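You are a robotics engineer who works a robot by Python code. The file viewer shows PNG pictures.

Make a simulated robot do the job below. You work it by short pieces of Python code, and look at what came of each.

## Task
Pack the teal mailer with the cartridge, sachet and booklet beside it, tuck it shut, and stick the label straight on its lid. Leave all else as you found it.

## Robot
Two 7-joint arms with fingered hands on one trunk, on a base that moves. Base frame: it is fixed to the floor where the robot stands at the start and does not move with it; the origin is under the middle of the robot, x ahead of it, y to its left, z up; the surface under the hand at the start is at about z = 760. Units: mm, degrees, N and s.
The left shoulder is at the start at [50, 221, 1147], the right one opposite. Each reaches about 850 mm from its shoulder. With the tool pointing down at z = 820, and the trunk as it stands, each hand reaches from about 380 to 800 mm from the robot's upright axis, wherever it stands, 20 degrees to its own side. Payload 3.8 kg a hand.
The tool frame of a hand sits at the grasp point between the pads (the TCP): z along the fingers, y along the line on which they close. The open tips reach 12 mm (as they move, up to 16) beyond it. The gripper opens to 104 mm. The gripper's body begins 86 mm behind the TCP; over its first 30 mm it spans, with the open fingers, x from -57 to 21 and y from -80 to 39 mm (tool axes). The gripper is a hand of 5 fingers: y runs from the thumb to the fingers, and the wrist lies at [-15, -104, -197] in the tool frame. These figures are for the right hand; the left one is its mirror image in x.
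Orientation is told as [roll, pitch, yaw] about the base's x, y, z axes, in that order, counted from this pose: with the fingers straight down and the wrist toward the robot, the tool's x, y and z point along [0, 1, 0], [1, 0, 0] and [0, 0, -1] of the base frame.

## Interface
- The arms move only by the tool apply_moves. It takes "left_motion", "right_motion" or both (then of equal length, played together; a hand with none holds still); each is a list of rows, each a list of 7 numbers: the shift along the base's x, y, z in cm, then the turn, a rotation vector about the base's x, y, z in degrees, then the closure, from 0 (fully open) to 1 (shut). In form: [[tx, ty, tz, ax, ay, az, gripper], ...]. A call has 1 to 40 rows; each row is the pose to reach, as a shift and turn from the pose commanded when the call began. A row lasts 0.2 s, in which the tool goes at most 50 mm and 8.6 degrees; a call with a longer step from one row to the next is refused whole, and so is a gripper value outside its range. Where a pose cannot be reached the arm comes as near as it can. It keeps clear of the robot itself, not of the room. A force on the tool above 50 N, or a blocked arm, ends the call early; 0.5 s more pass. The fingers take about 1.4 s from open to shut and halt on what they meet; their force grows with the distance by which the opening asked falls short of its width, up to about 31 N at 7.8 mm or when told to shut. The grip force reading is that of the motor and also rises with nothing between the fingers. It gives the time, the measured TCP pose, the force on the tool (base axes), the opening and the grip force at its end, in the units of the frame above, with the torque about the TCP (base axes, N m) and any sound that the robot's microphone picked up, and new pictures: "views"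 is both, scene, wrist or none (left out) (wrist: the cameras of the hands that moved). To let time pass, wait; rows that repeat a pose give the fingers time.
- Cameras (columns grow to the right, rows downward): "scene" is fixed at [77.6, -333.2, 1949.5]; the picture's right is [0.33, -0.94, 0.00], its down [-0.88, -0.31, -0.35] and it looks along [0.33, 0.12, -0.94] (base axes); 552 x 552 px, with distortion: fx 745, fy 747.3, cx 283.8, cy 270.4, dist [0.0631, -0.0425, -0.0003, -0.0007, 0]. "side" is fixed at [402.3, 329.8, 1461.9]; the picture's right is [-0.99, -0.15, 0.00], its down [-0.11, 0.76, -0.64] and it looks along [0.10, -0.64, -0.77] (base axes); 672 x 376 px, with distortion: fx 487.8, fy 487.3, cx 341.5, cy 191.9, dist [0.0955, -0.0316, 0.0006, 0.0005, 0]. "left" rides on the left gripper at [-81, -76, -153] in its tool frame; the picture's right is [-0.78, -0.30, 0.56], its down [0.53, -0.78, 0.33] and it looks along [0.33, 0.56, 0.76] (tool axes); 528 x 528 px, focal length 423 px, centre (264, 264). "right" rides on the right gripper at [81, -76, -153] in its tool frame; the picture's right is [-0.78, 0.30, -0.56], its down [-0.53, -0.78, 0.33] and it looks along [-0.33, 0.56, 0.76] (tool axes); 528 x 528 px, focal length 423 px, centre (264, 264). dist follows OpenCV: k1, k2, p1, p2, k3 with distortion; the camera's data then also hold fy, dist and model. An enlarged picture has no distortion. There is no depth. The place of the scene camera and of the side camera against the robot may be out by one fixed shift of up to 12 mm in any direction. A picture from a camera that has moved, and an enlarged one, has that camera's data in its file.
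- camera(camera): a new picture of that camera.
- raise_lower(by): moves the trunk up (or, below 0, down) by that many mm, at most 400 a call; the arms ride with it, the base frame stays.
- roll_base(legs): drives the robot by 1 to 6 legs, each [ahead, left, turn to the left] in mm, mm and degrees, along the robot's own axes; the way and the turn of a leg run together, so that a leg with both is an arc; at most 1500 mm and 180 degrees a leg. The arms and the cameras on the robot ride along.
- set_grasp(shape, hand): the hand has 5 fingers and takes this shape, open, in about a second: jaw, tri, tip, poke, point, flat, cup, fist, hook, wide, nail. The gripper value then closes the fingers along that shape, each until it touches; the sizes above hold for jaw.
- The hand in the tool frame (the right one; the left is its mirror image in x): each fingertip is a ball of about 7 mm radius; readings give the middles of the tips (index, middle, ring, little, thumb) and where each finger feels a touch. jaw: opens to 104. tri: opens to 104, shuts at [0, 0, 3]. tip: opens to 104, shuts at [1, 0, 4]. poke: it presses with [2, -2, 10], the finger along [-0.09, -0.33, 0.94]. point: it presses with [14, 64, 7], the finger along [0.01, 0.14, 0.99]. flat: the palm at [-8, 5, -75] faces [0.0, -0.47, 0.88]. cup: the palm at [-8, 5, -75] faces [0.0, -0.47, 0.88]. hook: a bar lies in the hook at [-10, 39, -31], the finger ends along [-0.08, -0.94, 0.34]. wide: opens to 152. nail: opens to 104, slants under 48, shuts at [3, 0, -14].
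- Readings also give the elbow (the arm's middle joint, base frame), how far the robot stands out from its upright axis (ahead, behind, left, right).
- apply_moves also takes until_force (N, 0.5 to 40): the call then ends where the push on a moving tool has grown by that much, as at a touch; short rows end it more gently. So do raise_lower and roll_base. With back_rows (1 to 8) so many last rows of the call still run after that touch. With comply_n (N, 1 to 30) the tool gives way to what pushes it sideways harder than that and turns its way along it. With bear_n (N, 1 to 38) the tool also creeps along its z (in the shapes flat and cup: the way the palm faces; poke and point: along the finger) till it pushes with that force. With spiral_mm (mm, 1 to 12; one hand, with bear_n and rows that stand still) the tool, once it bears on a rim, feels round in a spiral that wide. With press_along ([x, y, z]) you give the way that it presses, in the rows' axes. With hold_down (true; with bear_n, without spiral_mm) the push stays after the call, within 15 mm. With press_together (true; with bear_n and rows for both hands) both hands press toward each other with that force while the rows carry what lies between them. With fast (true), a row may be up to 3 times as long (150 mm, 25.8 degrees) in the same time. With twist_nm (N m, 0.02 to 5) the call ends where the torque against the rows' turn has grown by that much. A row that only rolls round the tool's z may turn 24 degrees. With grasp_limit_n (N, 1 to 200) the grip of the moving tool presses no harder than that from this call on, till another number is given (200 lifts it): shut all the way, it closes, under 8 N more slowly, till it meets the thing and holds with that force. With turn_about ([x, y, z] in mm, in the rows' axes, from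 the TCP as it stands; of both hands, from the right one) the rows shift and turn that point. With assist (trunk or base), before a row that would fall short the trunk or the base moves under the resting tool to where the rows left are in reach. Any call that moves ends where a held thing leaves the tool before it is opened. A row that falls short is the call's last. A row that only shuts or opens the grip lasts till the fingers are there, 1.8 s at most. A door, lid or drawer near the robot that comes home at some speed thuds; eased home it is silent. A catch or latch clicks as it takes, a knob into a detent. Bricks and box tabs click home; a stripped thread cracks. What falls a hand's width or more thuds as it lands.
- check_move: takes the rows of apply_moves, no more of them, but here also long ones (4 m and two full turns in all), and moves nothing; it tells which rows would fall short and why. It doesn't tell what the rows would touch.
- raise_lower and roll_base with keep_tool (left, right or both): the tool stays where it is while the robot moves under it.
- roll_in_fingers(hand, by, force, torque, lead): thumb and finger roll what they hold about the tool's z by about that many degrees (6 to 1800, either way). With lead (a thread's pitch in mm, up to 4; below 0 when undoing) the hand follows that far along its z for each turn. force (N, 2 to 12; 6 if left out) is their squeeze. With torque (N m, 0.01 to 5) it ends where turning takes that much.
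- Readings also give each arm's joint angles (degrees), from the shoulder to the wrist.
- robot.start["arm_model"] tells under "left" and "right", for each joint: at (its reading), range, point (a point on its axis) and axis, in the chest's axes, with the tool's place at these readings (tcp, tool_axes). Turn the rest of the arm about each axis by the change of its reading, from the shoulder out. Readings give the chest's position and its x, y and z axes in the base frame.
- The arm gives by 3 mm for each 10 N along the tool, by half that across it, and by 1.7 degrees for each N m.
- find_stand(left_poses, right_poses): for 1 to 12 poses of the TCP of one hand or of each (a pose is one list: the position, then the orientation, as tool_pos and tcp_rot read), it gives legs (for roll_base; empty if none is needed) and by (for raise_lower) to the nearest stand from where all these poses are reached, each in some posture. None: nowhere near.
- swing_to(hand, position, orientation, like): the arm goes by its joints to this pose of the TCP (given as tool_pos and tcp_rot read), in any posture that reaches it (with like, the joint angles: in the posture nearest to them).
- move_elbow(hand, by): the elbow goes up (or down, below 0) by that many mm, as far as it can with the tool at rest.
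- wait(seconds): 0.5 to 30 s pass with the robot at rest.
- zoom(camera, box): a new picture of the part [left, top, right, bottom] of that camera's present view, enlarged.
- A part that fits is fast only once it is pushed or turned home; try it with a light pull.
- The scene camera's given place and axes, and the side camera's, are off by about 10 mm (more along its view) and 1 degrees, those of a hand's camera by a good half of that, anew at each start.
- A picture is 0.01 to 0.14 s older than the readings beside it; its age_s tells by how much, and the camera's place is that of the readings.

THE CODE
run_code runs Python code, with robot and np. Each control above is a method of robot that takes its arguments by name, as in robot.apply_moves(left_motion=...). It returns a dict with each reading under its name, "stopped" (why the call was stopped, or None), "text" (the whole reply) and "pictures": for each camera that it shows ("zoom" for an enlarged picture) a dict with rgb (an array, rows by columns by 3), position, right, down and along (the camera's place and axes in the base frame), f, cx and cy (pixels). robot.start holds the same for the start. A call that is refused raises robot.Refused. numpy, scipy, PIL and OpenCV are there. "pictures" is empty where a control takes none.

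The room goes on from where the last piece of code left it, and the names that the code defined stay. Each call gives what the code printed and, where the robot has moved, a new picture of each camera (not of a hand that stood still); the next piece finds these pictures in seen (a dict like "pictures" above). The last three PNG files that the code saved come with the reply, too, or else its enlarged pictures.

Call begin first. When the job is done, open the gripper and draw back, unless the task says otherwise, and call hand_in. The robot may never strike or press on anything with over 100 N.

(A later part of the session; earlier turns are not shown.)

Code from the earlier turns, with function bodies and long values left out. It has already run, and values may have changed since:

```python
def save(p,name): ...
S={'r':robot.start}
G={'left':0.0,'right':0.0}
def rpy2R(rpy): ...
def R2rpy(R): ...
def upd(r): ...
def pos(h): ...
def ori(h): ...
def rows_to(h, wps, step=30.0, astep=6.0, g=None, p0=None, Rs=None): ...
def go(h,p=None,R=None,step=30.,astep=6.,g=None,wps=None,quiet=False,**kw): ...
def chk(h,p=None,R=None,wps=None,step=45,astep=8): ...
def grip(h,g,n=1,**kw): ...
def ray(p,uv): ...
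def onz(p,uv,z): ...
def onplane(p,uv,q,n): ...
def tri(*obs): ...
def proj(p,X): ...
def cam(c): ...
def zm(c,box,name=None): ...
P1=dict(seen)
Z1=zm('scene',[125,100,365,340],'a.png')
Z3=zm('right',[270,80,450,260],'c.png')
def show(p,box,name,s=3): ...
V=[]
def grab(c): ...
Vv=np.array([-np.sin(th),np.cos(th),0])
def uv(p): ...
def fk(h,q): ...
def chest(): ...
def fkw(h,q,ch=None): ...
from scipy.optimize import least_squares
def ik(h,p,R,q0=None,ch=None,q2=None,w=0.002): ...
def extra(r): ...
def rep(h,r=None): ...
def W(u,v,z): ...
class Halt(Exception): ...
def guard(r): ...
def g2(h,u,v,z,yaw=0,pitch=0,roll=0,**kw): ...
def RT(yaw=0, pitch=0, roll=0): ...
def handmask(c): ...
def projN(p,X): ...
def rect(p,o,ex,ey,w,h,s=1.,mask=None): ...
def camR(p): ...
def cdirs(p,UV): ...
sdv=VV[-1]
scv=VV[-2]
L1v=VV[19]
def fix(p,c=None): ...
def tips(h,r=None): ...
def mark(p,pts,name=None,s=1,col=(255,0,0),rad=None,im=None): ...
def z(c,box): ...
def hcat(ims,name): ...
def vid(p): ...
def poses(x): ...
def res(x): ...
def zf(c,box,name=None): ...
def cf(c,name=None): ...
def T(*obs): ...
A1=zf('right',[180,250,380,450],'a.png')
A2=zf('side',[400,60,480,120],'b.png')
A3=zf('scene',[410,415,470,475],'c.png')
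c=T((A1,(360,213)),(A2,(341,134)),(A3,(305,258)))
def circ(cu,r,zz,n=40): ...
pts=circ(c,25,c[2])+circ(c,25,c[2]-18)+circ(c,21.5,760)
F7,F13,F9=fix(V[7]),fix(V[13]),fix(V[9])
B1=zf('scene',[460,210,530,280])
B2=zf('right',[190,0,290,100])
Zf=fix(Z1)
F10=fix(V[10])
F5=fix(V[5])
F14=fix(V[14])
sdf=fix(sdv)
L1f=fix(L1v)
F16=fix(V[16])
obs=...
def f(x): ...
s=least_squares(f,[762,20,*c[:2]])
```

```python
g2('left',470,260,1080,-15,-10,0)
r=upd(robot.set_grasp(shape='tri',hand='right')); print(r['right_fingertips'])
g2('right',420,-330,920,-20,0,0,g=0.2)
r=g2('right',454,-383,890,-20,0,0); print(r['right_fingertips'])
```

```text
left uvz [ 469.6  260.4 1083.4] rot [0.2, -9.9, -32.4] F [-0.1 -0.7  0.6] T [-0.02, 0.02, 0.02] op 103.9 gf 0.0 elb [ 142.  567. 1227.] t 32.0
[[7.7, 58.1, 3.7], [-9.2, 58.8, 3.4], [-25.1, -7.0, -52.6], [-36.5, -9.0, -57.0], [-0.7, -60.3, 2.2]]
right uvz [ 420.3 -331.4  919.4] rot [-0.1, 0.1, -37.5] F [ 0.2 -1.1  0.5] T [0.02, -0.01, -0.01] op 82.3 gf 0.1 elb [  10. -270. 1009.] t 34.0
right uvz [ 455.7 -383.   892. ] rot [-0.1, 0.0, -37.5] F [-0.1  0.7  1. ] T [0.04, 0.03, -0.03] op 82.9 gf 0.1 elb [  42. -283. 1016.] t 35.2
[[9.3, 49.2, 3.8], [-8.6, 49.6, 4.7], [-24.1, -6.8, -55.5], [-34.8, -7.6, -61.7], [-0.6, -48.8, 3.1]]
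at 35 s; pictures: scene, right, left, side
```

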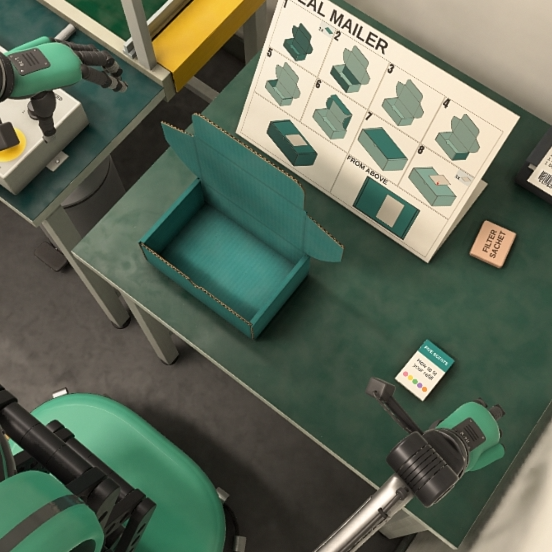

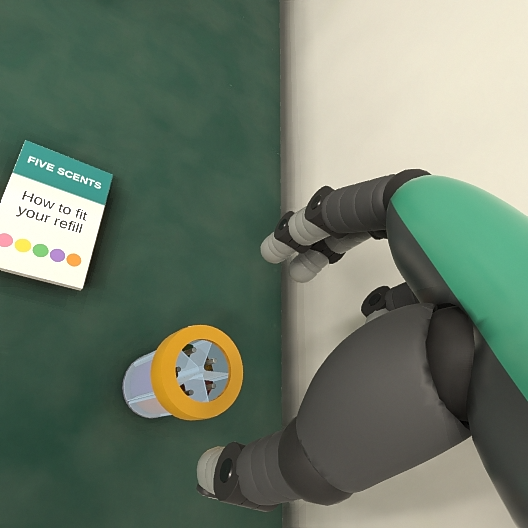

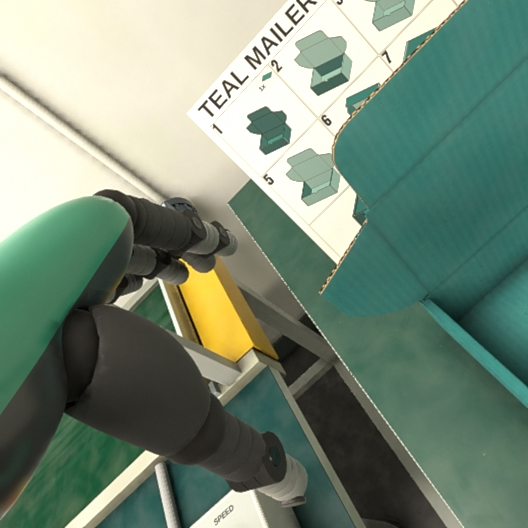

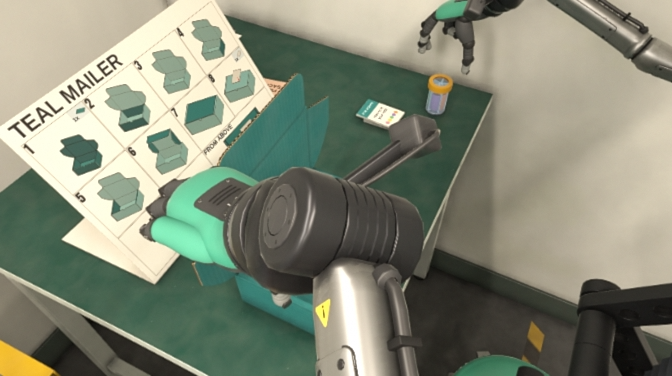

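```python
p=cf('right'); print(uv(onz(p,(203,371),834.4)))
g2('right',453.5,-385,829,-20,0,0,step=15)
r=grip('right',1.0,grasp_limit_n=14); print(r['right_fingertips']); print(r['text'])
```

```text
[ 453.74 -384.05  834.4 ]
right uvz [ 454.  -384.6  827.1] rot [-0.2, -0.1, -38.0] F [-0.6  0.6 -0.2] T [-0.01, 0.0, -0.01] op 82.9 gf 0.0 elb [  33. -269. 1008.] t 37.1
right uvz [ 454.  -384.6  826.9] rot [-0.2, -0.1, -38.0] F [ 0.9 -0.   0.6] T [0.0, 0.06, -0.02] op 40.0 gf 14.3 elb [  33. -269. 1008.] t 39.4
[[9.4, 26.0, 3.1], [-9.5, 26.3, 4.1], [-25.2, -7.6, -60.4], [-36.2, -8.0, -66.1], [0.5, -29.1, 3.5]]
time: 39.4
left_tool_pos: [525.2, 107.0, 1082.8]
left_tcp_rot: [0.3, -10.1, -32.3]
left_wrist_force: [-1.3, 0.0, 0.1]
left_mean force: [-0.05, -0.12, -0.08]
left_torque: [-0.01, 0.01, -0.02]
left_opening: 103.9
left_grip_force: 0.0
left_shape: jaw
left_fingertips: [[-6.2, 58.1, 2.7], [10.6, 58.6, 4.5], [27.3, 60.2, 1.3], [43.1, 56.2, -19.1], [0.4, -59.1, 2.2]]
left_joint angles: [65.0, 70.0, -64.0, 129.3, 49.4, -62.4, 49.1]
left_elbow: [302.6, 499.4, 1226.9]
right_tool_pos: [316.5, -503.9, 826.9]
right_tcp_rot: [-0.2, -0.1, -38.0]
right_wrist_force: [0.9, -0.3, 0.6]
right_mean force: [0.17, 0.02, 0.24]
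right_torque: [0.0, 0.06, -0.02]
right_opening: 40.0
right_grip_force: 14.3
right_shape: tri
right_fingertips: [[9.4, 26.0, 3.1], [-9.5, 26.3, 4.1], [-25.2, -7.6, -60.4], [-36.2, -8.0, -66.1], [0.5, -29.1, 3.5]]
right_touch: [[7.4, 22.3, 4.6], [-6.1, 22.2, 4.3], -, -, [0.4, -25.0, 2.3]]
right_joint angles: [-0.7, 24.6, 16.7, 93.3, 19.9, -60.5, 7.3]
right_elbow: [-50.1, -266.3, 1008.5]
right joints allow a turn about the tool's z of: [140.0, -110.0]
trunk travel left (down, up): [-345.0, 111.0]
robot x, y, heading: [28.5, 79.2, -18.1]
stands out: [544.0, 350.0, 558.0, 530.0]
chest position: [5.2, 83.0, 1274.5]
chest axes: [[0.9515, -0.3057, -0.0343], [0.3059, 0.9521, 0.0], [0.0327, -0.0105, 0.9994]]
stops so far: 2
at 39 s; pictures: scene, right, side
```

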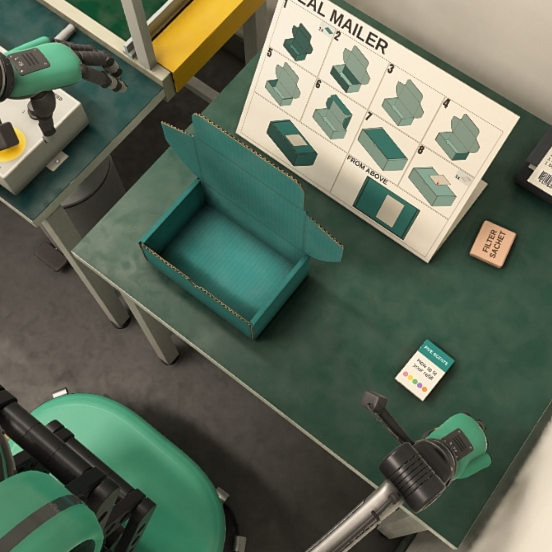

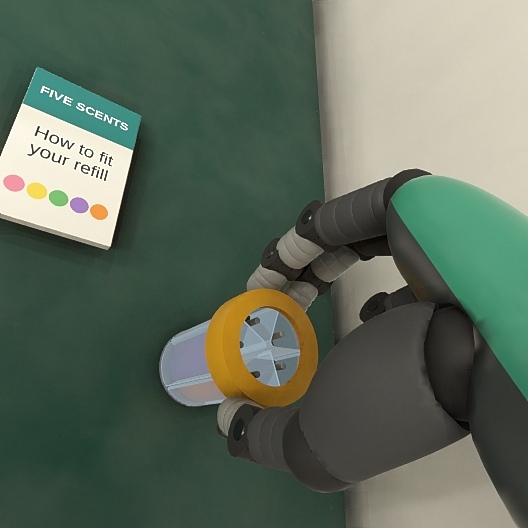

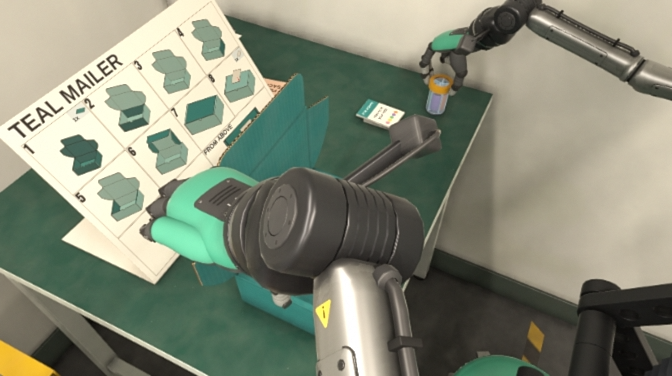

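```python
scf=fix(scv)
print('bench corner');T((scf,(31,223)),(L1f,(314,430)))
print('estop');T((scf,(3,136)),(L1f,(199,371)),(F5,(172,509)))
print('post foot');T((scf,(146,64)),(L1f,(250,186)),(F14,(273,332)))
r=g2('right',453.5,-385,945,-20,0,0,step=15)
r=g2('right',470,-150,945,0,0,0,step=25)
r=upd(robot.wait(seconds=1)); print(r['right_mean force'])
```

```text
bench corner
[352.9 370.4 773.5] [3.8, 3.8]
estop
[427.9 483.5 840.7] [1.4, 2.7, 2.0]
post foot
[709.3 426.1 790.1] [3.1, 5.0, 3.6]
right uvz [ 452.9 -384.2  946.9] rot [0.6, 0.1, -37.6] F [-0.1 -0.3 -0.3] T [0.0, 0.01, 0.01] op 39.5 gf 14.3 elb [  52. -295. 1027.] t 41.5
right uvz [ 469.1 -150.2  946.4] rot [-0.5, -0.1, -17.5] F [-0.3 -0.1  0.5] T [-0.03, 0.02, -0.03] op 39.5 gf 14.1 elb [  77. -242. 1003.] t 44.6
[-0.16, 0.0, -0.07]
at 46 s; pictures: scene, right, side
```

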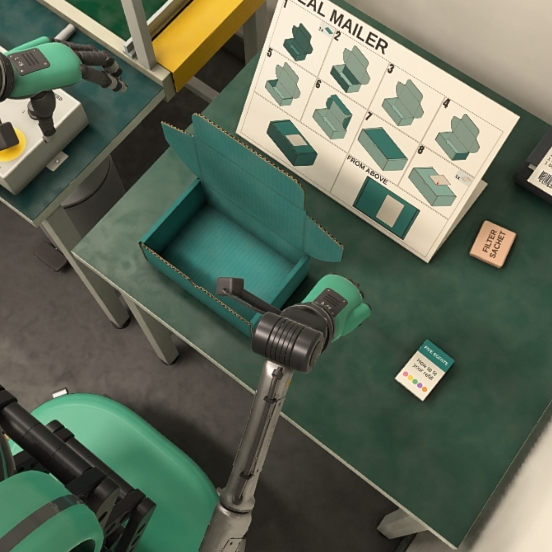

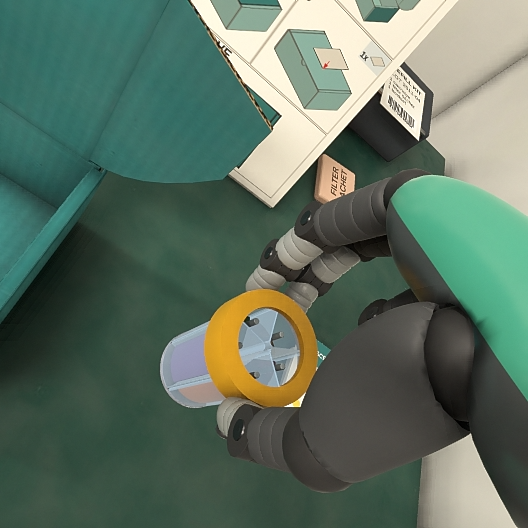

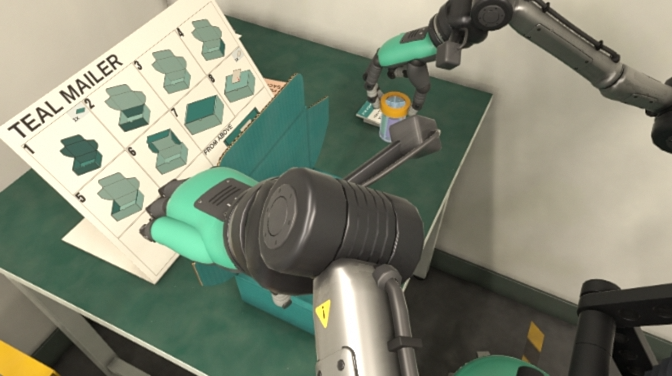

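```python
g2('left',400,310,940,-15,0,0,step=25)
r=upd(robot.move_elbow(hand='left',by=-60)); rep('left')
r=g2('right',490,0,945,10,0,0,step=25)
r=g2('right',500,100,930,15,0,0,step=25)
```

```text
left uvz [402.2 309.7 938. ] rot [-0.3, -0.1, -32.8] F [-0.2  0.  -0.8] T [-0.02, -0.03, 0.04] op 103.9 gf 0.1 elb [  86.  584. 1224.] t 47.6
left uvz [402.4 309.8 938.1] rot [-0.3, -0.1, -32.8] F [-0.4  0.2 -0.1] T [0.01, 0.02, 0.0] op 103.9 gf 0.1 elb [  67.  573. 1175.] t 49.2
right uvz [489.8   0.8 944.6] rot [0.3, -0.1, -7.8] F [-0.7 -0.3 -0.7] T [-0.01, -0.04, -0.01] op 38.5 gf 13.9 elb [ 130. -185. 1004.] t 51.0
right uvz [500.3  98.8 929.9] rot [-0.2, 0.0, -2.4] F [-0.7  0.1  0.2] T [-0.01, 0.0, 0.0] op 38.5 gf 14.1 elb [ 193. -181. 1043.] t 53.2
at 53 s; pictures: scene, right, left, side
```

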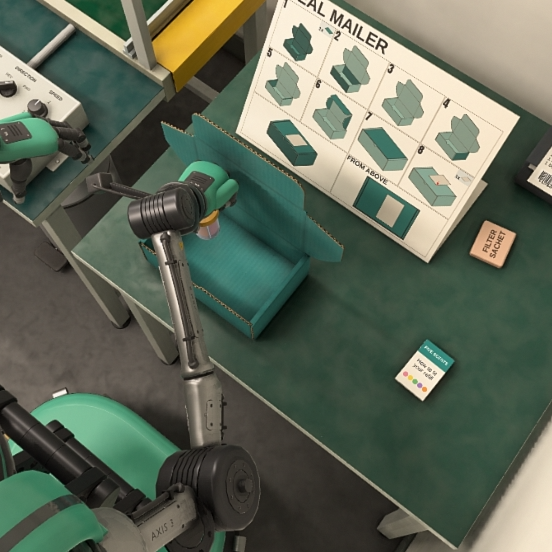

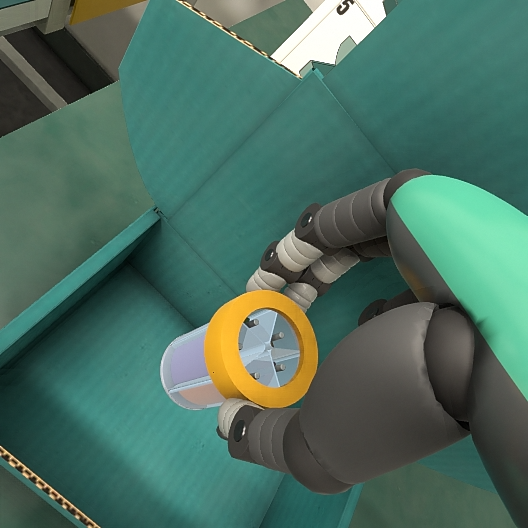

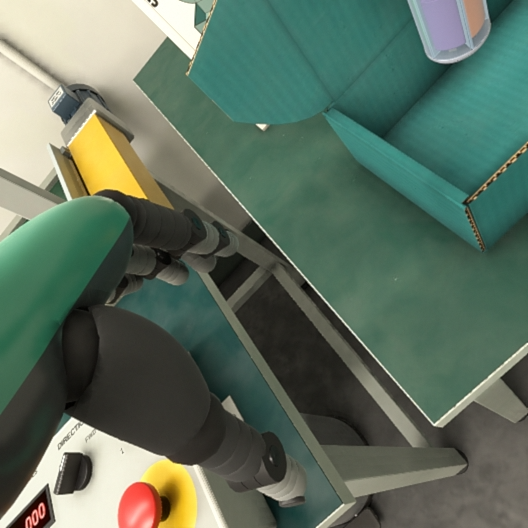

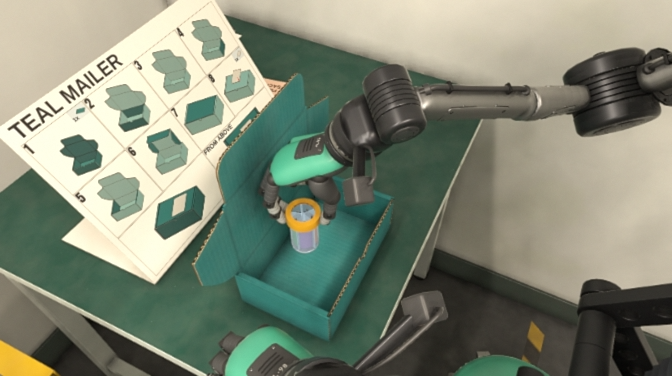

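```python
r=g2('right',508,100,845,15,0,0,step=15)
r=go('right',W(508,100,822),RT(15),step=2,until_force=2.0); print(r['stopped'],r['right_fingertips'],r.get('right_touch'))
```

```text
right uvz [508.7  99.8 842. ] rot [-0.2, 0.0, -2.4] F [-0.4 -0.2 -1.1] T [-0.01, 0.0, 0.02] op 38.5 gf 13.8 elb [ 174. -175. 1026.] t 54.9
right uvz [508.1 101.8 830.3] rot [0.1, 0.2, -2.9] F [-0.1 -0.9  1.3] T [0.01, 0.01, 0.03] op 38.9 gf 14.2 elb [ 174. -170. 1026.] t 57.4
  >> stopped in row 10 (right hand): the force on the tool changed by as much as was asked; the commanded pose now lies on the row's line, as far along as the tool got
stopped in row 10 (right hand): the force on the tool changed by as much as was asked; the commanded pose now lies on the row's line, as far along as the tool got [[8.8, 25.2, 4.9], [-9.6, 26.8, 3.8], [-25.4, -3.8, -66.4], [-37.2, -6.1, -70.0], [1.9, -29.9, 3.8]] [[8.0, 21.3, 4.7], [-6.8, 20.5, 4.2], None, None, [-0.3, -24.3, 3.6]]
at 57 s; pictures: scene, right, side
```

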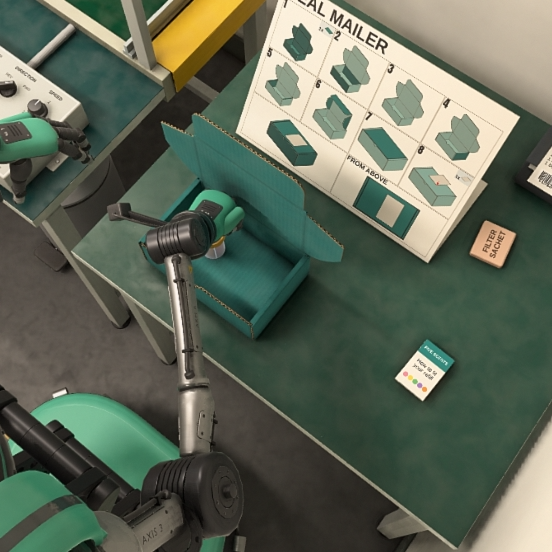

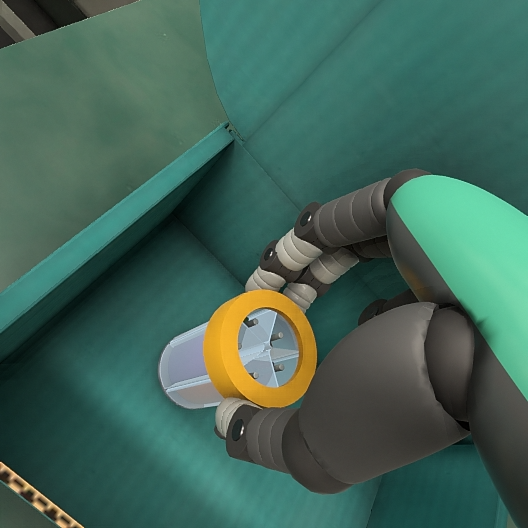

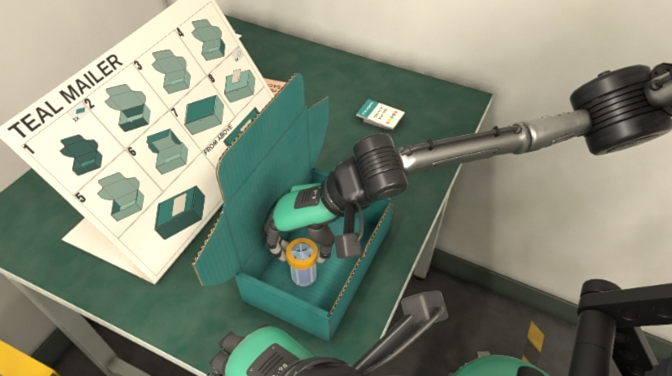

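```python
r=grip('right',0.42)
r=g2('right',503,100,900,15,0,0,step=12)
r=g2('right',470,40,930,15,0,0,step=20)
C1=zf('side',[215,150,415,350],'a.png'); C2=zf('scene',[125,160,325,360],'b.png'); C3=cf('right'); C4=cf('left')
```

```text
right uvz [508.2 101.9 830.6] rot [0.1, 0.2, -2.9] F [-0.4 -0.2 -0.6] T [-0.03, -0.04, -0.01] op 61.4 gf 0.1 elb [ 174. -170. 1026.] t 59.5
right uvz [502.3  96.9 899.1] rot [0.1, 0.1, -2.9] F [-1.  -0.3 -0.7] T [0.02, -0.05, 0.01] op 61.3 gf 0.1 elb [ 183. -176. 1033.] t 61.1
right uvz [468.7  41.5 931. ] rot [0.5, -0.4, -2.4] F [-0.7  0.7  0.7] T [-0.02, -0.01, 0.02] op 61.3 gf 0.0 elb [ 155. -230. 1028.] t 62.3
at 62 s; pictures: scene, right, side, a.png, b.png
```

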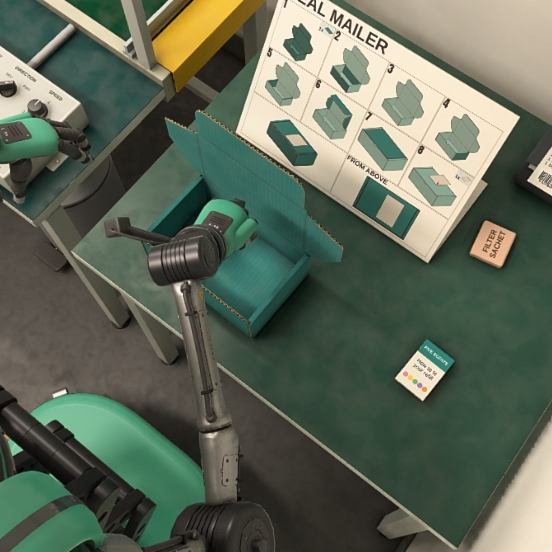

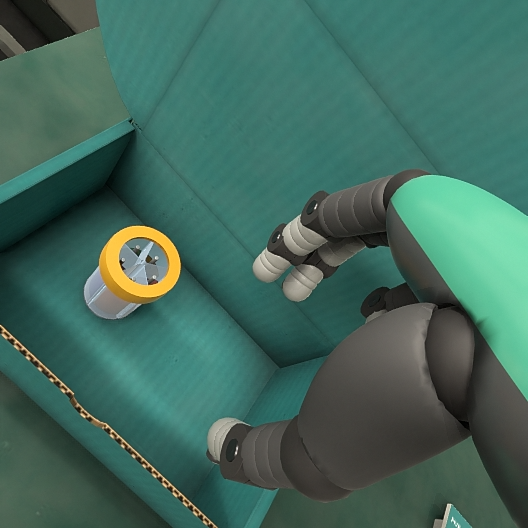

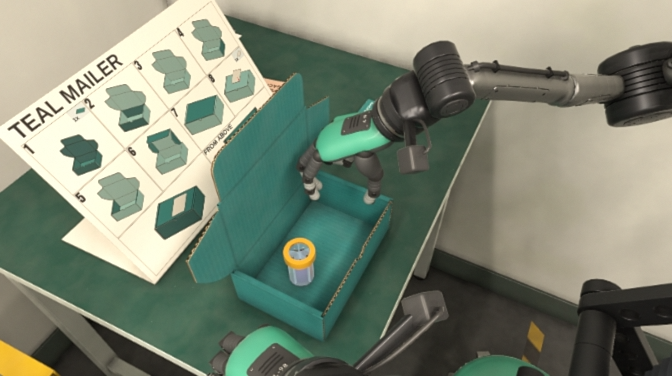

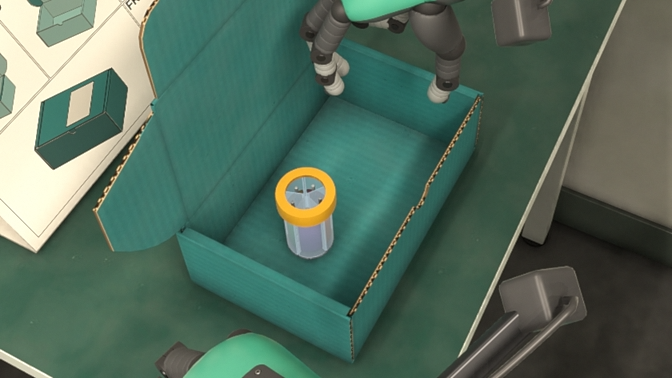

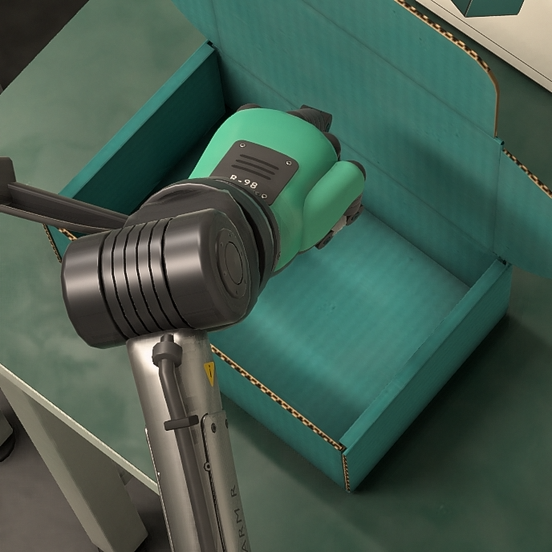

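```python
D1=zf('right',[60,90,220,250],'a.png'); D2=zf('side',[220,225,340,293],'b.png'); D3=zf('left',[290,60,528,298],'c.png')
```

```text
at 62 s; pictures: a.png, b.png, c.png
```

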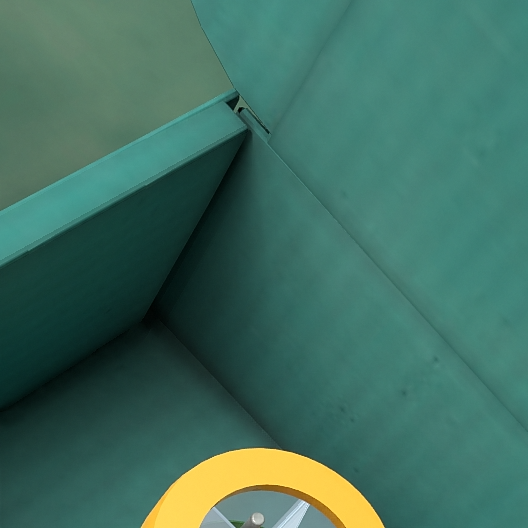

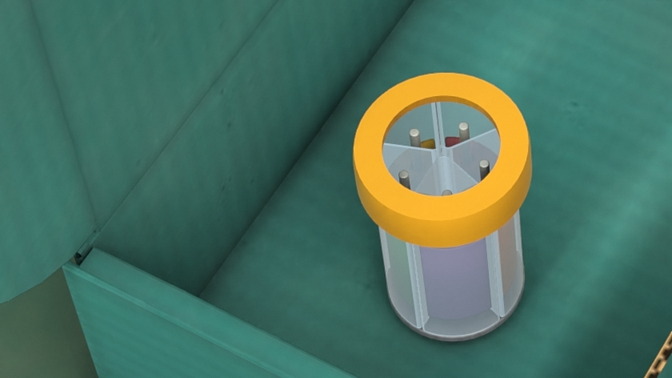

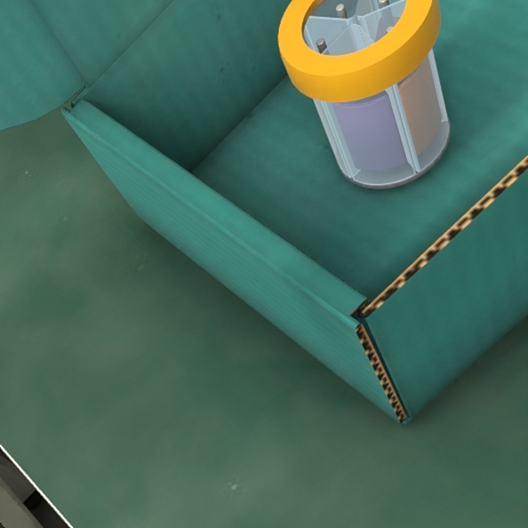

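```python
print('wall inner-top back');T((D1,(247,127)),(D2,(95,248)),(D3,(82,98)))
print('wall outer-top back');T((D1,(225,101)),(D2,(79,265)),(D3,(72,108)))
print('lid/flap crease foot');T((D1,(270,133)),(D2,(100,232)),(D3,(87,86)))
print('floor corner');T((D1,(150,315)),)if 0 else None
def fitcirc(obs,x0):
    f=lambda x:[np.linalg.norm(uv(onz(p,a,x[0]))[:2]-x[2:4])-x[1] for p,q in obs for a in q]
    s=least_squares(f,x0); print(s.x,np.abs(s.fun).max()); return s.x
fitcirc([(D2,[(381,150),(440,96),(500,143),(443,196),(399,113),(484,113)]),(D1,[(200,527),(222,498),(262,485),(305,494),(336,523)]),(D3,[(304,22),(318,46),(345,55),(378,44),(400,20)])],[837,15,510,100])
print('front wall top-left');T((D3,(358,314)),(C1,(350,316)))
print('bottom FL');T((D3,(404,424)),(C1,(352,363)))
```

```text
wall inner-top back
[573.8 170.5 838.7] [1.7, 1.1, 0.6]
wall outer-top back
[573.9 176.5 839.3] [1.5, 0.9, 1.0]
lid/flap crease foot
[574.8 166.5 840.5] [2.4, 1.4, 1.0]
floor corner
[834.71  16.09 510.05 100.87] 1.4424074152717665
front wall top-left
[427.2 181.5 844.4] [0.8, 0.8]
bottom FL
[426.6 182.3 764.3] [0.5, 0.5]
at 62 s; pictures: none, as the robot has not moved
```

```python
g2('right',460,60,930,15,0,0)
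r=upd(robot.set_grasp(shape='poke',hand='right')); G['right']=0.0; print(r['right_fingertips'],r['right_opening'])
def tipgo(h,uvz,R,k=0,**kw):
    t=np.array(S['r'][h+'_fingertips'][k])
    return go(h,W(*uvz)-R@t,R,**kw)
def probe(h,u,v,z0,z1,R,k=0,F=1.2):
    guard(tipgo(h,(u,v,z0),R,k,quiet=True,step=20))
    r=tipgo(h,(u,v,z1),R,k,quiet=True,step=1.5,until_force=F)
    r=upd(robot.wait(seconds=0.5))
    t=uv(tips(h)[k]); print('probe',(u,v),'tip',t.round(1),'F',r[h+'_mean force'],r.get(h+'_touch'))
    guard(tipgo(h,(u,v,z0+15),R,k,quiet=True))
    return t
probe('right',491,101,858,838,RT(15))
```

```text
right uvz [460.4  59.1 931.4] rot [-0.5, 0.1, -2.3] F [0.6 0.4 0.4] T [0.0, 0.0, 0.03] op 61.3 gf 0.0 elb [ 158. -220. 1026.] t 63.1
[[1.9, 7.5, 5.0], [-8.0, -3.6, -42.6], [-25.3, -6.5, -49.6], [-37.7, -8.9, -57.0], [10.5, 0.8, -39.1]] 0.0
probe (491, 101) tip [490.2 102.4 843.3] F [-0.38, 0.15, 1.72] [[5.1, 4.7, 10.6], None, None, None, None]
at 71 s; pictures: scene, right, side
```

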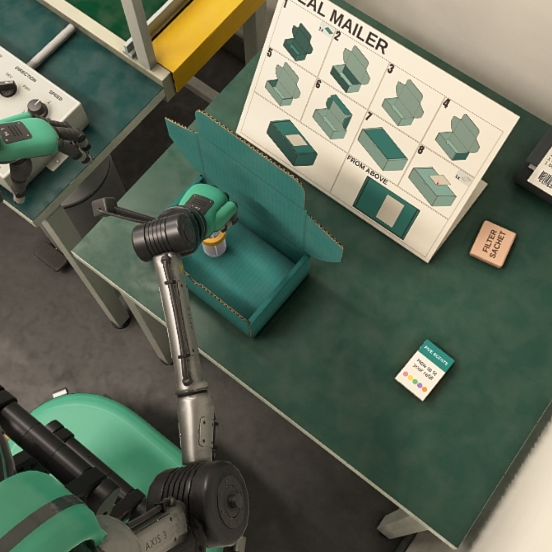

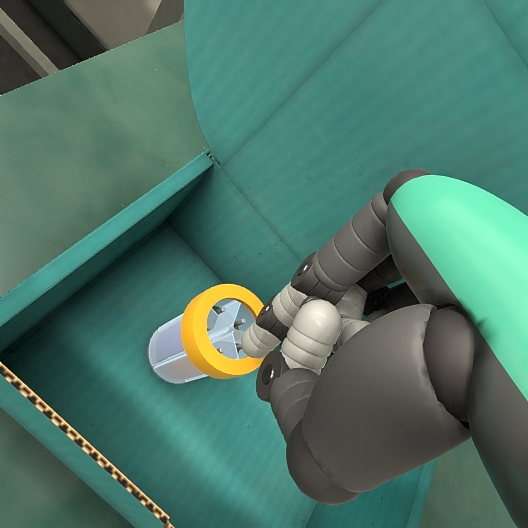

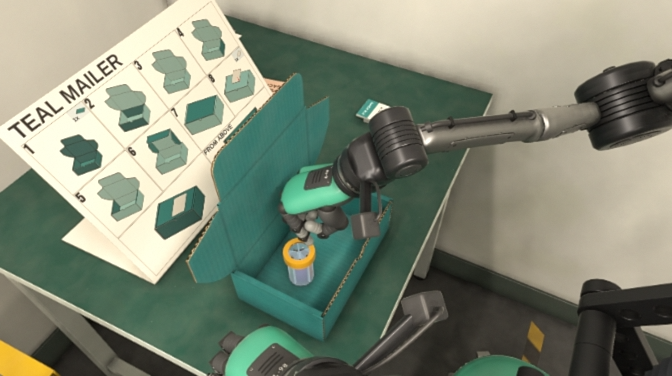

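```python
probe('right',480,176,862,838,RT(15))
probe('right',425.5,120,862,838,RT(15))
probe('right',470,-47,862,838,RT(15))
tipgo('right',(470,-130,880),RT(15),quiet=True)
probe('right',470,-130,782,760,RT(15))
g2('right',480,-180,900,0,0,0)
```

```text
probe (480, 176) tip [480.8 175.5 848.7] F [0.31, -0.54, 0.53] [[4.6, 3.6, 10.8], None, None, None, None]
probe (425.5, 120) tip [425.5 120.4 847. ] F [-0.54, 0.07, 1.3] [[5.2, 4.2, 11.3], None, None, None, None]
probe (470, -47) tip [470.  -46.7 849.6] F [0.31, 0.74, 1.19] [[2.0, 3.3, 12.3], None, None, None, None]
probe (470, -130) tip [ 465.6 -130.3  767.8] F [0.39, 0.13, 0.9] [[5.0, 4.3, 11.8], None, None, None, None]
right uvz [ 479.4 -178.4  901.7] rot [0.1, 0.0, -17.9] F [ 0.6  0.2 -0.4] T [-0.02, -0.01, -0.03] op 0.0 gf 0.1 elb [  82. -338. 1065.] t 95.4
at 95 s; pictures: scene, right, side
```

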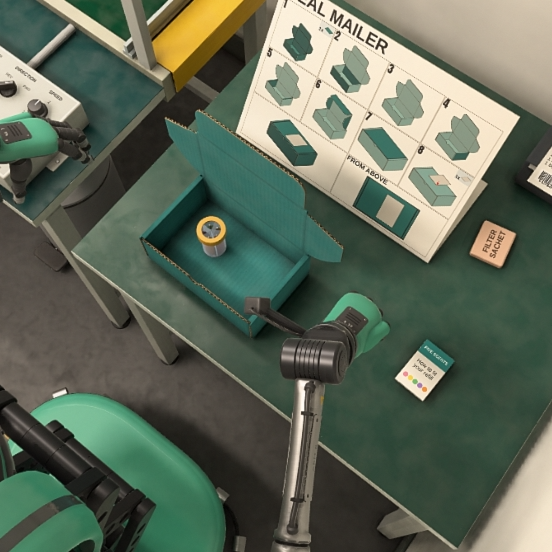

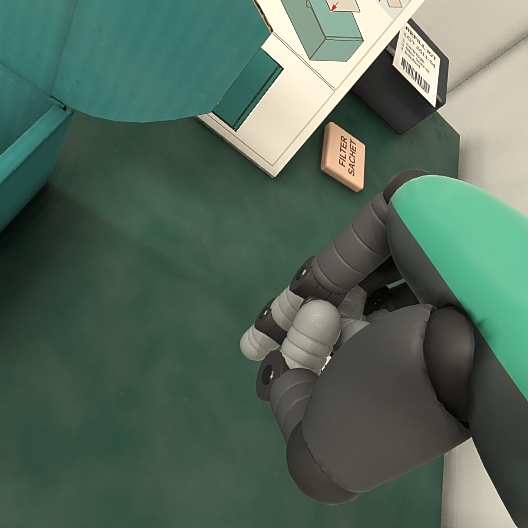

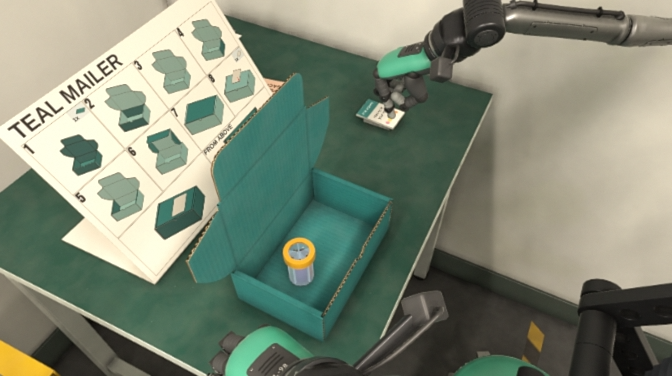

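```python
F4=fix(V[4]); Z3f=fix(Z3,'right'); Fn=cf('right')
T((F13,(311,39)),(F4,(304,45)),(Z3f,(279,192)),(fix(V[8]),(356,163)))
T((F13,(329,1)),(F4,(321,9)),(Z3f,(359,103)),(fix(V[8]),(388,128)))
T((F13,(351,78)),(F4,(342,82)),(Fn,(437,108)))
T((F13,(364,33)),(F4,(354,42)),(Z3f,(446,219)))
def pose(u,v,z,yaw=0,pitch=0,roll=0): return [float(x) for x in list(W(u,v,z))+list(R2rpy(RT(yaw,pitch,roll)))]
for ps in ([pose(804,-276,768,9.5),pose(804,-276,900,9.5)],[pose(804,-276,768,9.5,-20)],[pose(900,-310,870,0,-70)]):
    print(robot.find_stand(right_poses=ps)['text'])
```

```text
[ 944.5 -265.9  809.3] [1.5, 1.0, 1.1, 0.4]
[1041.3 -262.3  820.8] [1.8, 1.5, 1.2, 1.6]
[ 884.2 -329.9  841.7] [0.7, 0.9, 1.1]
[1030.1 -335.6  827.4] [3.0, 2.7, 3.3]
legs: [[150.0, -75.0, 0.0]]
by: -200.0
legs: [[75.0, 0.0, 0.0]]
by: -300.0
legs: [[75.0, -75.0, 0.0]]
by: -300.0
at 95 s; pictures: scene, side
```

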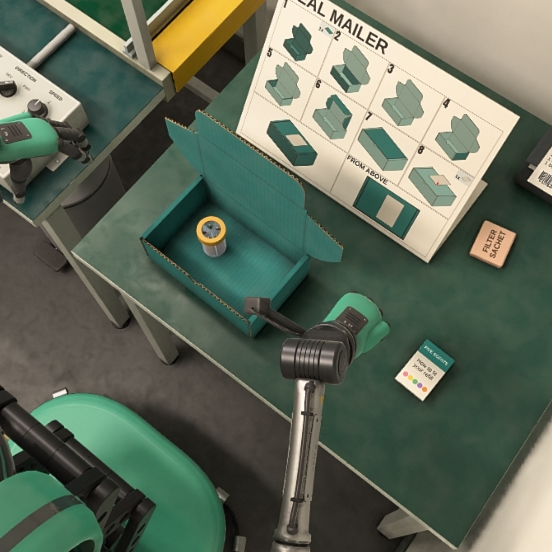

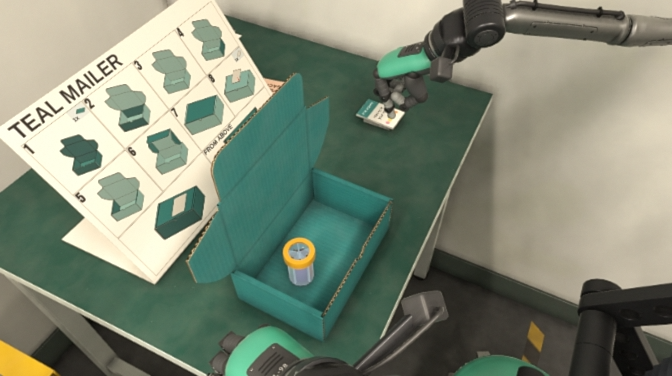

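```python
sN=cf('scene')
for n,a in dict(tableleg=(170,362),benchleg=(122,326),rightleg=(385,535)).items(): print(n,uv(onz(sN,a,0)).round())
for zz in (150,250,330):
    print(zz,[uv(onz(sN,a,zz)).round()[:2] for a in [(32,415),(75,394),(120,403),(170,440),(215,490),(225,540)]])
print(uv([*S['r']['robot x, y, heading'][:2],0]))
zf('scene',[0,270,282,552],'a.png'); zf('side',[380,180,672,376],'b.png')
```

```text
tableleg [396. 236.   0.]
benchleg [393. 404.   0.]
rightleg [ 387. -463.    0.]
150 [array([ 84., 372.]), array([181., 326.]), array([230., 226.]), array([236.,  73.]), array([213., -83.]), array([ 143., -169.])]
250 [array([ 89., 335.]), array([181., 292.]), array([227., 197.]), array([233.,  53.]), array([211., -94.]), array([ 145., -175.])]
330 [array([ 93., 306.]), array([181., 264.]), array([225., 174.]), array([230.,  37.]), array([ 209., -103.]), array([ 147., -181.])]
[ 3.22 84.11  0.  ]
at 95 s; pictures: a.png, b.png
```

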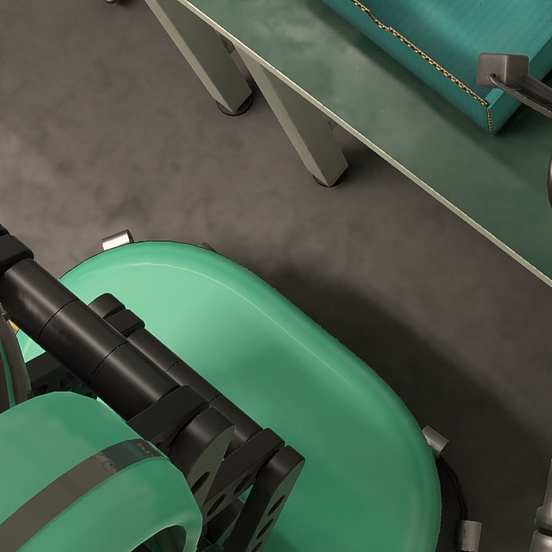

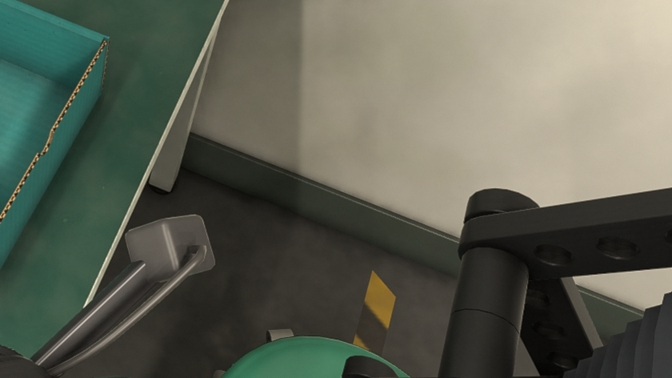

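```python
g2('right',500,-270,930,0,0,0)
r=upd(robot.set_grasp(shape='tri',hand='right')); G['right']=0.0
g2('left',470,330,1000,-10,0,0)
r=upd(robot.move_elbow(hand='right',by=-60)); rep('right')
r=upd(robot.roll_base(legs=[[105,0,0]])); rep('right'); rep('left'); print(r['robot x, y, heading'])
```

```text
right uvz [ 500.7 -269.2  929.3] rot [0.1, 0.1, -17.8] F [-0.9  0.2  0.1] T [-0.03, -0.04, 0.01] op 0.0 gf 0.0 elb [  78. -371. 1104.] t 96.7
left uvz [ 471.   327.5 1001. ] rot [0.2, 0.4, -27.9] F [-0.   0.1  0.1] T [0.0, 0.03, 0.02] op 103.9 gf 0.0 elb [ 113.  556. 1152.] t 98.9
right uvz [ 500.7 -269.4  928.9] rot [0.1, 0.1, -17.8] F [ 0.7 -0.2 -0.2] T [0.0, 0.03, 0.0] op 96.2 gf 0.1 elb [  80. -311. 1044.] t 100.1
right uvz [ 608.3 -271.6  927.8] rot [0.1, 0.1, -17.9] F [-0.1 -0.8  0.2] T [0.0, 0.06, 0.0] op 96.2 gf 0.0 elb [ 185. -312. 1044.] t 102.1
left uvz [ 579.1  327.8 1001.5] rot [0.3, 0.3, -28.0] F [-0.2 -0.3  0.3] T [0.01, 0.0, -0.01] op 103.9 gf 0.2 elb [ 215.  555. 1157.] t 102.1
[124.9, 47.3, -17.7]
at 102 s; pictures: scene, right, left, side
```

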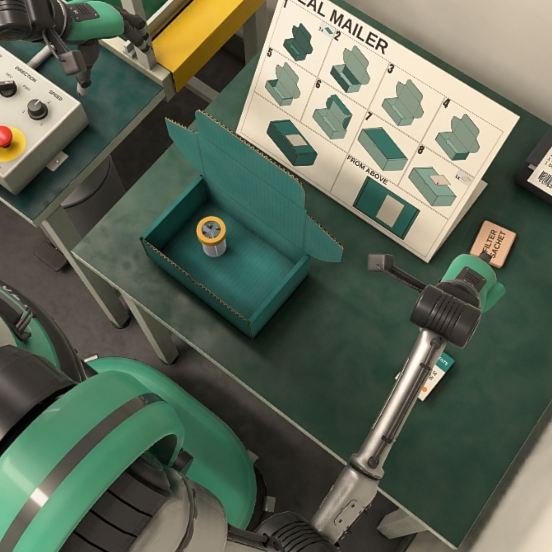

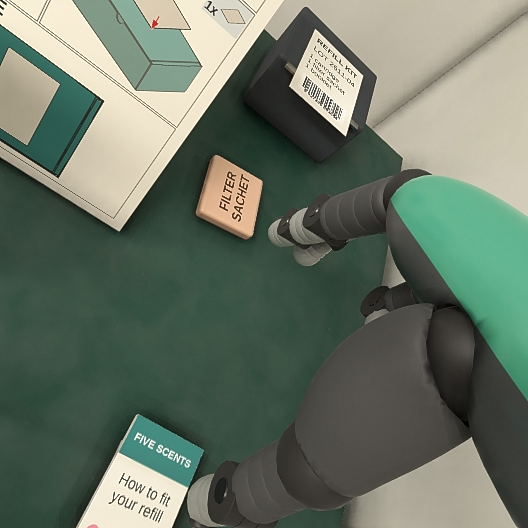

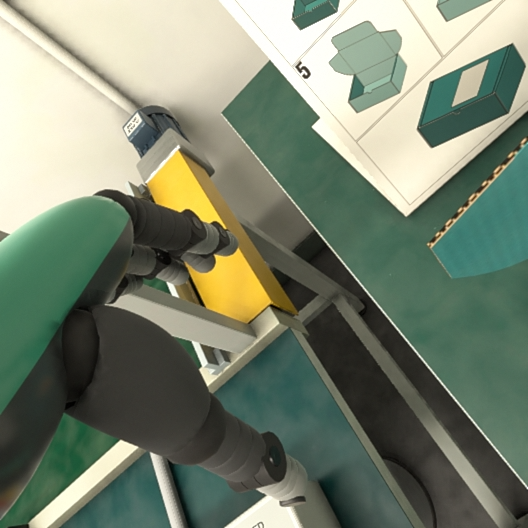

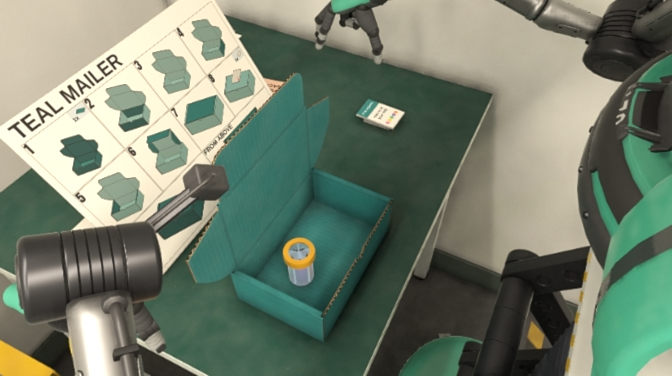

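```python
sd_=cf('side'); print([uv(onplane(sd_,(505,262),W(0,v,0),Vv)).round() for v in (-20,-50,-80)])
g2('right',700,-290,900,5,0,0)
r=upd(robot.raise_lower(by=-110,keep_tool='both')); rep('right'); rep('left'); print(uv(r['chest position']),r['chest axes'])
```

```text
[array([230., -20., 834.]), array([227., -50., 794.]), array([224., -80., 753.])]
right uvz [ 699.2 -289.9  900.4] rot [-0.1, -0.1, -12.6] F [ 0.1 -0.6 -0.3] T [0.01, 0.0, 0.02] op 96.2 gf 0.1 elb [ 271. -288. 1066.] t 105.9
right uvz [ 700.5 -288.5  902.5] rot [-0.1, -0.2, -12.7] F [ 0.5 -0.   0.6] T [0.04, 0.04, -0.04] op 96.2 gf 0.1 elb [ 295. -315.  971.] t 108.3
left uvz [ 577.7  326.8 1001.6] rot [0.3, 0.2, -28.0] F [-0.6 -0.1 -0.1] T [-0.02, 0.0, -0.02] op 103.9 gf 0.0 elb [ 254.  565. 1069.] t 108.3
[ 113.3    81.05 1163.7 ] [[0.9437, -0.3046, -0.1289], [0.3071, 0.9517, 0.0], [0.1226, -0.0396, 0.9917]]
at 108 s; pictures: scene, right, side
```

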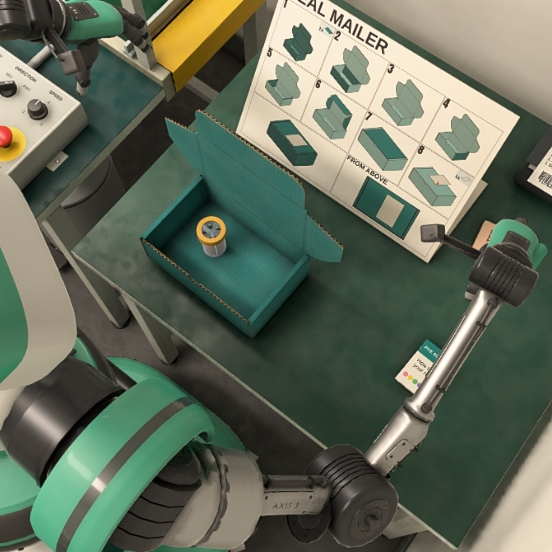

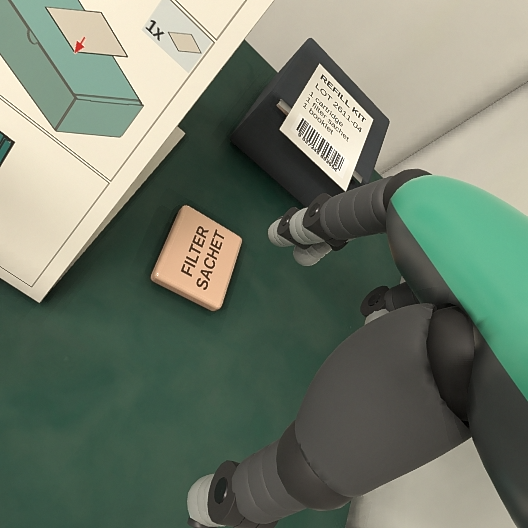

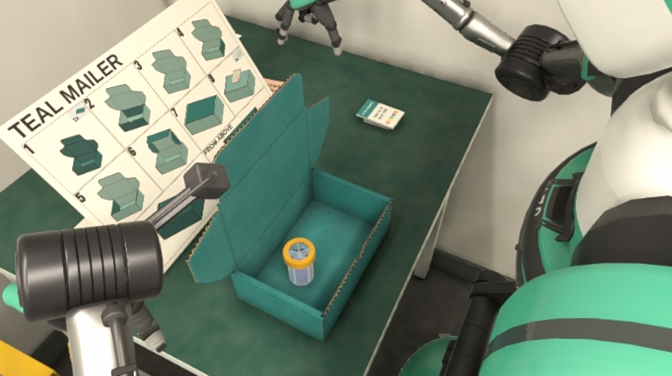

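```python
sd_=cf('side'); print([uv(onplane(sd_,(470,287),W(0,v,0),Vv)).round() for v in (-20,-50,-80)])
E1=zf('right',[220,25,410,215],'a.png')
E2=zf('scene',[492,125,552,215],'b.png')
chk('right',wps=[(W(804,-276,850),RT(9.5)),(W(804,-276,772),RT(9.5))])
```

```text
[array([261., -20., 734.]), array([260., -50., 687.]), array([258., -80., 640.])]
every row is in reach
right fingertips at the last pose, as now bent (base frame): [[742.0, -506.0, 768.0], [740.0, -524.0, 767.0], [672.0, -530.0, 826.0], [670.0, -541.0, 833.0], [624.0, -498.0, 770.0]]
at 111 s; pictures: scene, side, a.png, b.png
```

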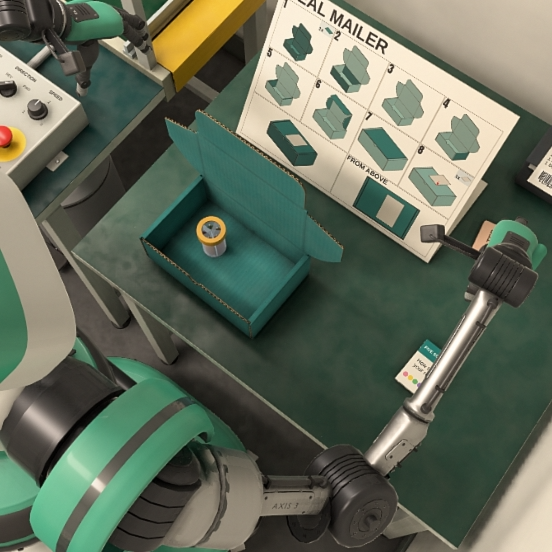

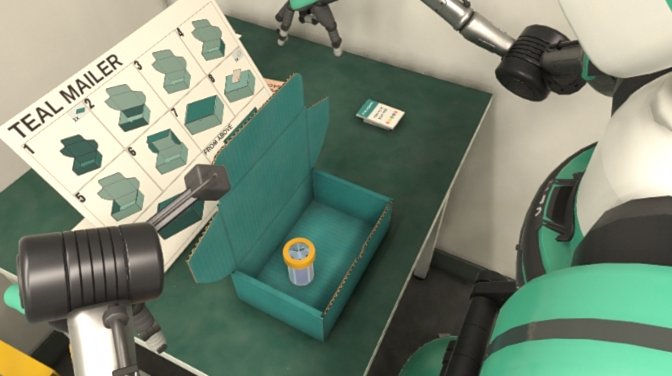

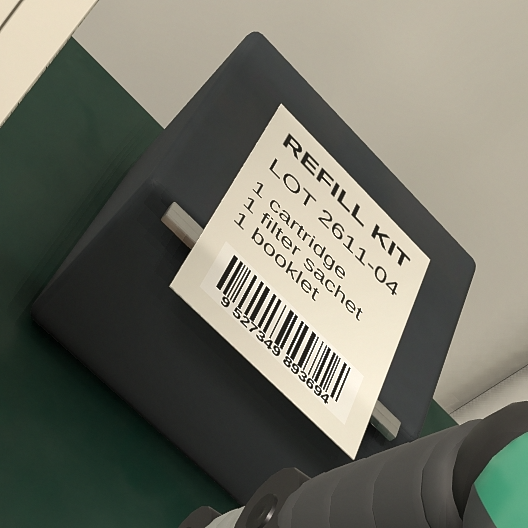

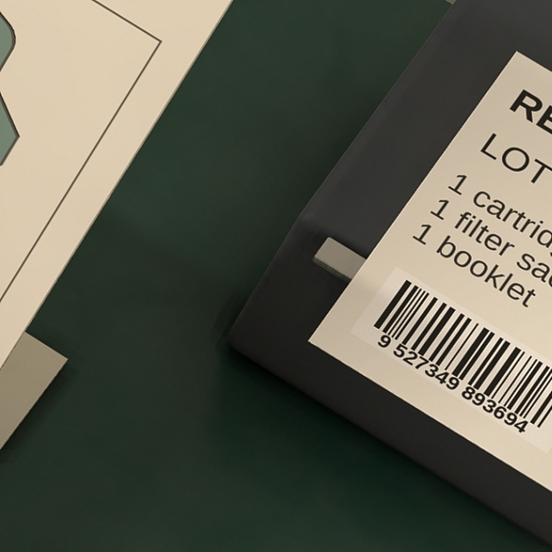

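```python
print('label FL');LFL=T((E1,(169,286)),(E2,(308,341)))
print('label BL');LBL=T((E1,(282,104)),(E2,(517,51)))
zl=(LFL[2]+LBL[2])/2
print(uv(onz(E1,(356,459),LFL[2])),uv(onz(E1,(430,260),LBL[2])))
print('bar L');T((E1,(163,218)),(E2,(314,259)))
print('disp foot');T((E1,(30,314)),(E2,(229,341)))
g2('right',803,-278,840,9.5,0,0,g=0.08)
p=zf('right',[100,250,330,480],'a.png'); print(S['r']['right_fingertips'])
```

```text
label FL
[ 901.9 -261.6  834. ] [0.6, 0.6]
label BL
[1016.8 -261.5  833.8] [0.6, 0.6]
[ 904.42 -338.28  833.99] [1017.59 -336.94  833.82]
bar L
[ 926.4 -249.8  831.6] [0.6, 0.6]
disp foot
[ 937.2 -241.4  758.3] [0.8, 0.8]
right uvz [ 804.2 -278.8  837.8] rot [0.2, 0.5, -8.2] F [1.  0.3 0.1] T [0.01, -0.03, 0.0] op 94.6 gf 0.1 elb [ 379. -257. 1015.] t 114.5
[[8.8, 55.2, 3.9], [-9.1, 55.6, 4.0], [-25.1, -7.2, -55.4], [-36.2, -7.9, -62.3], [0.4, -55.6, 2.5]]
at 114 s; pictures: scene, right, side, a.png
```

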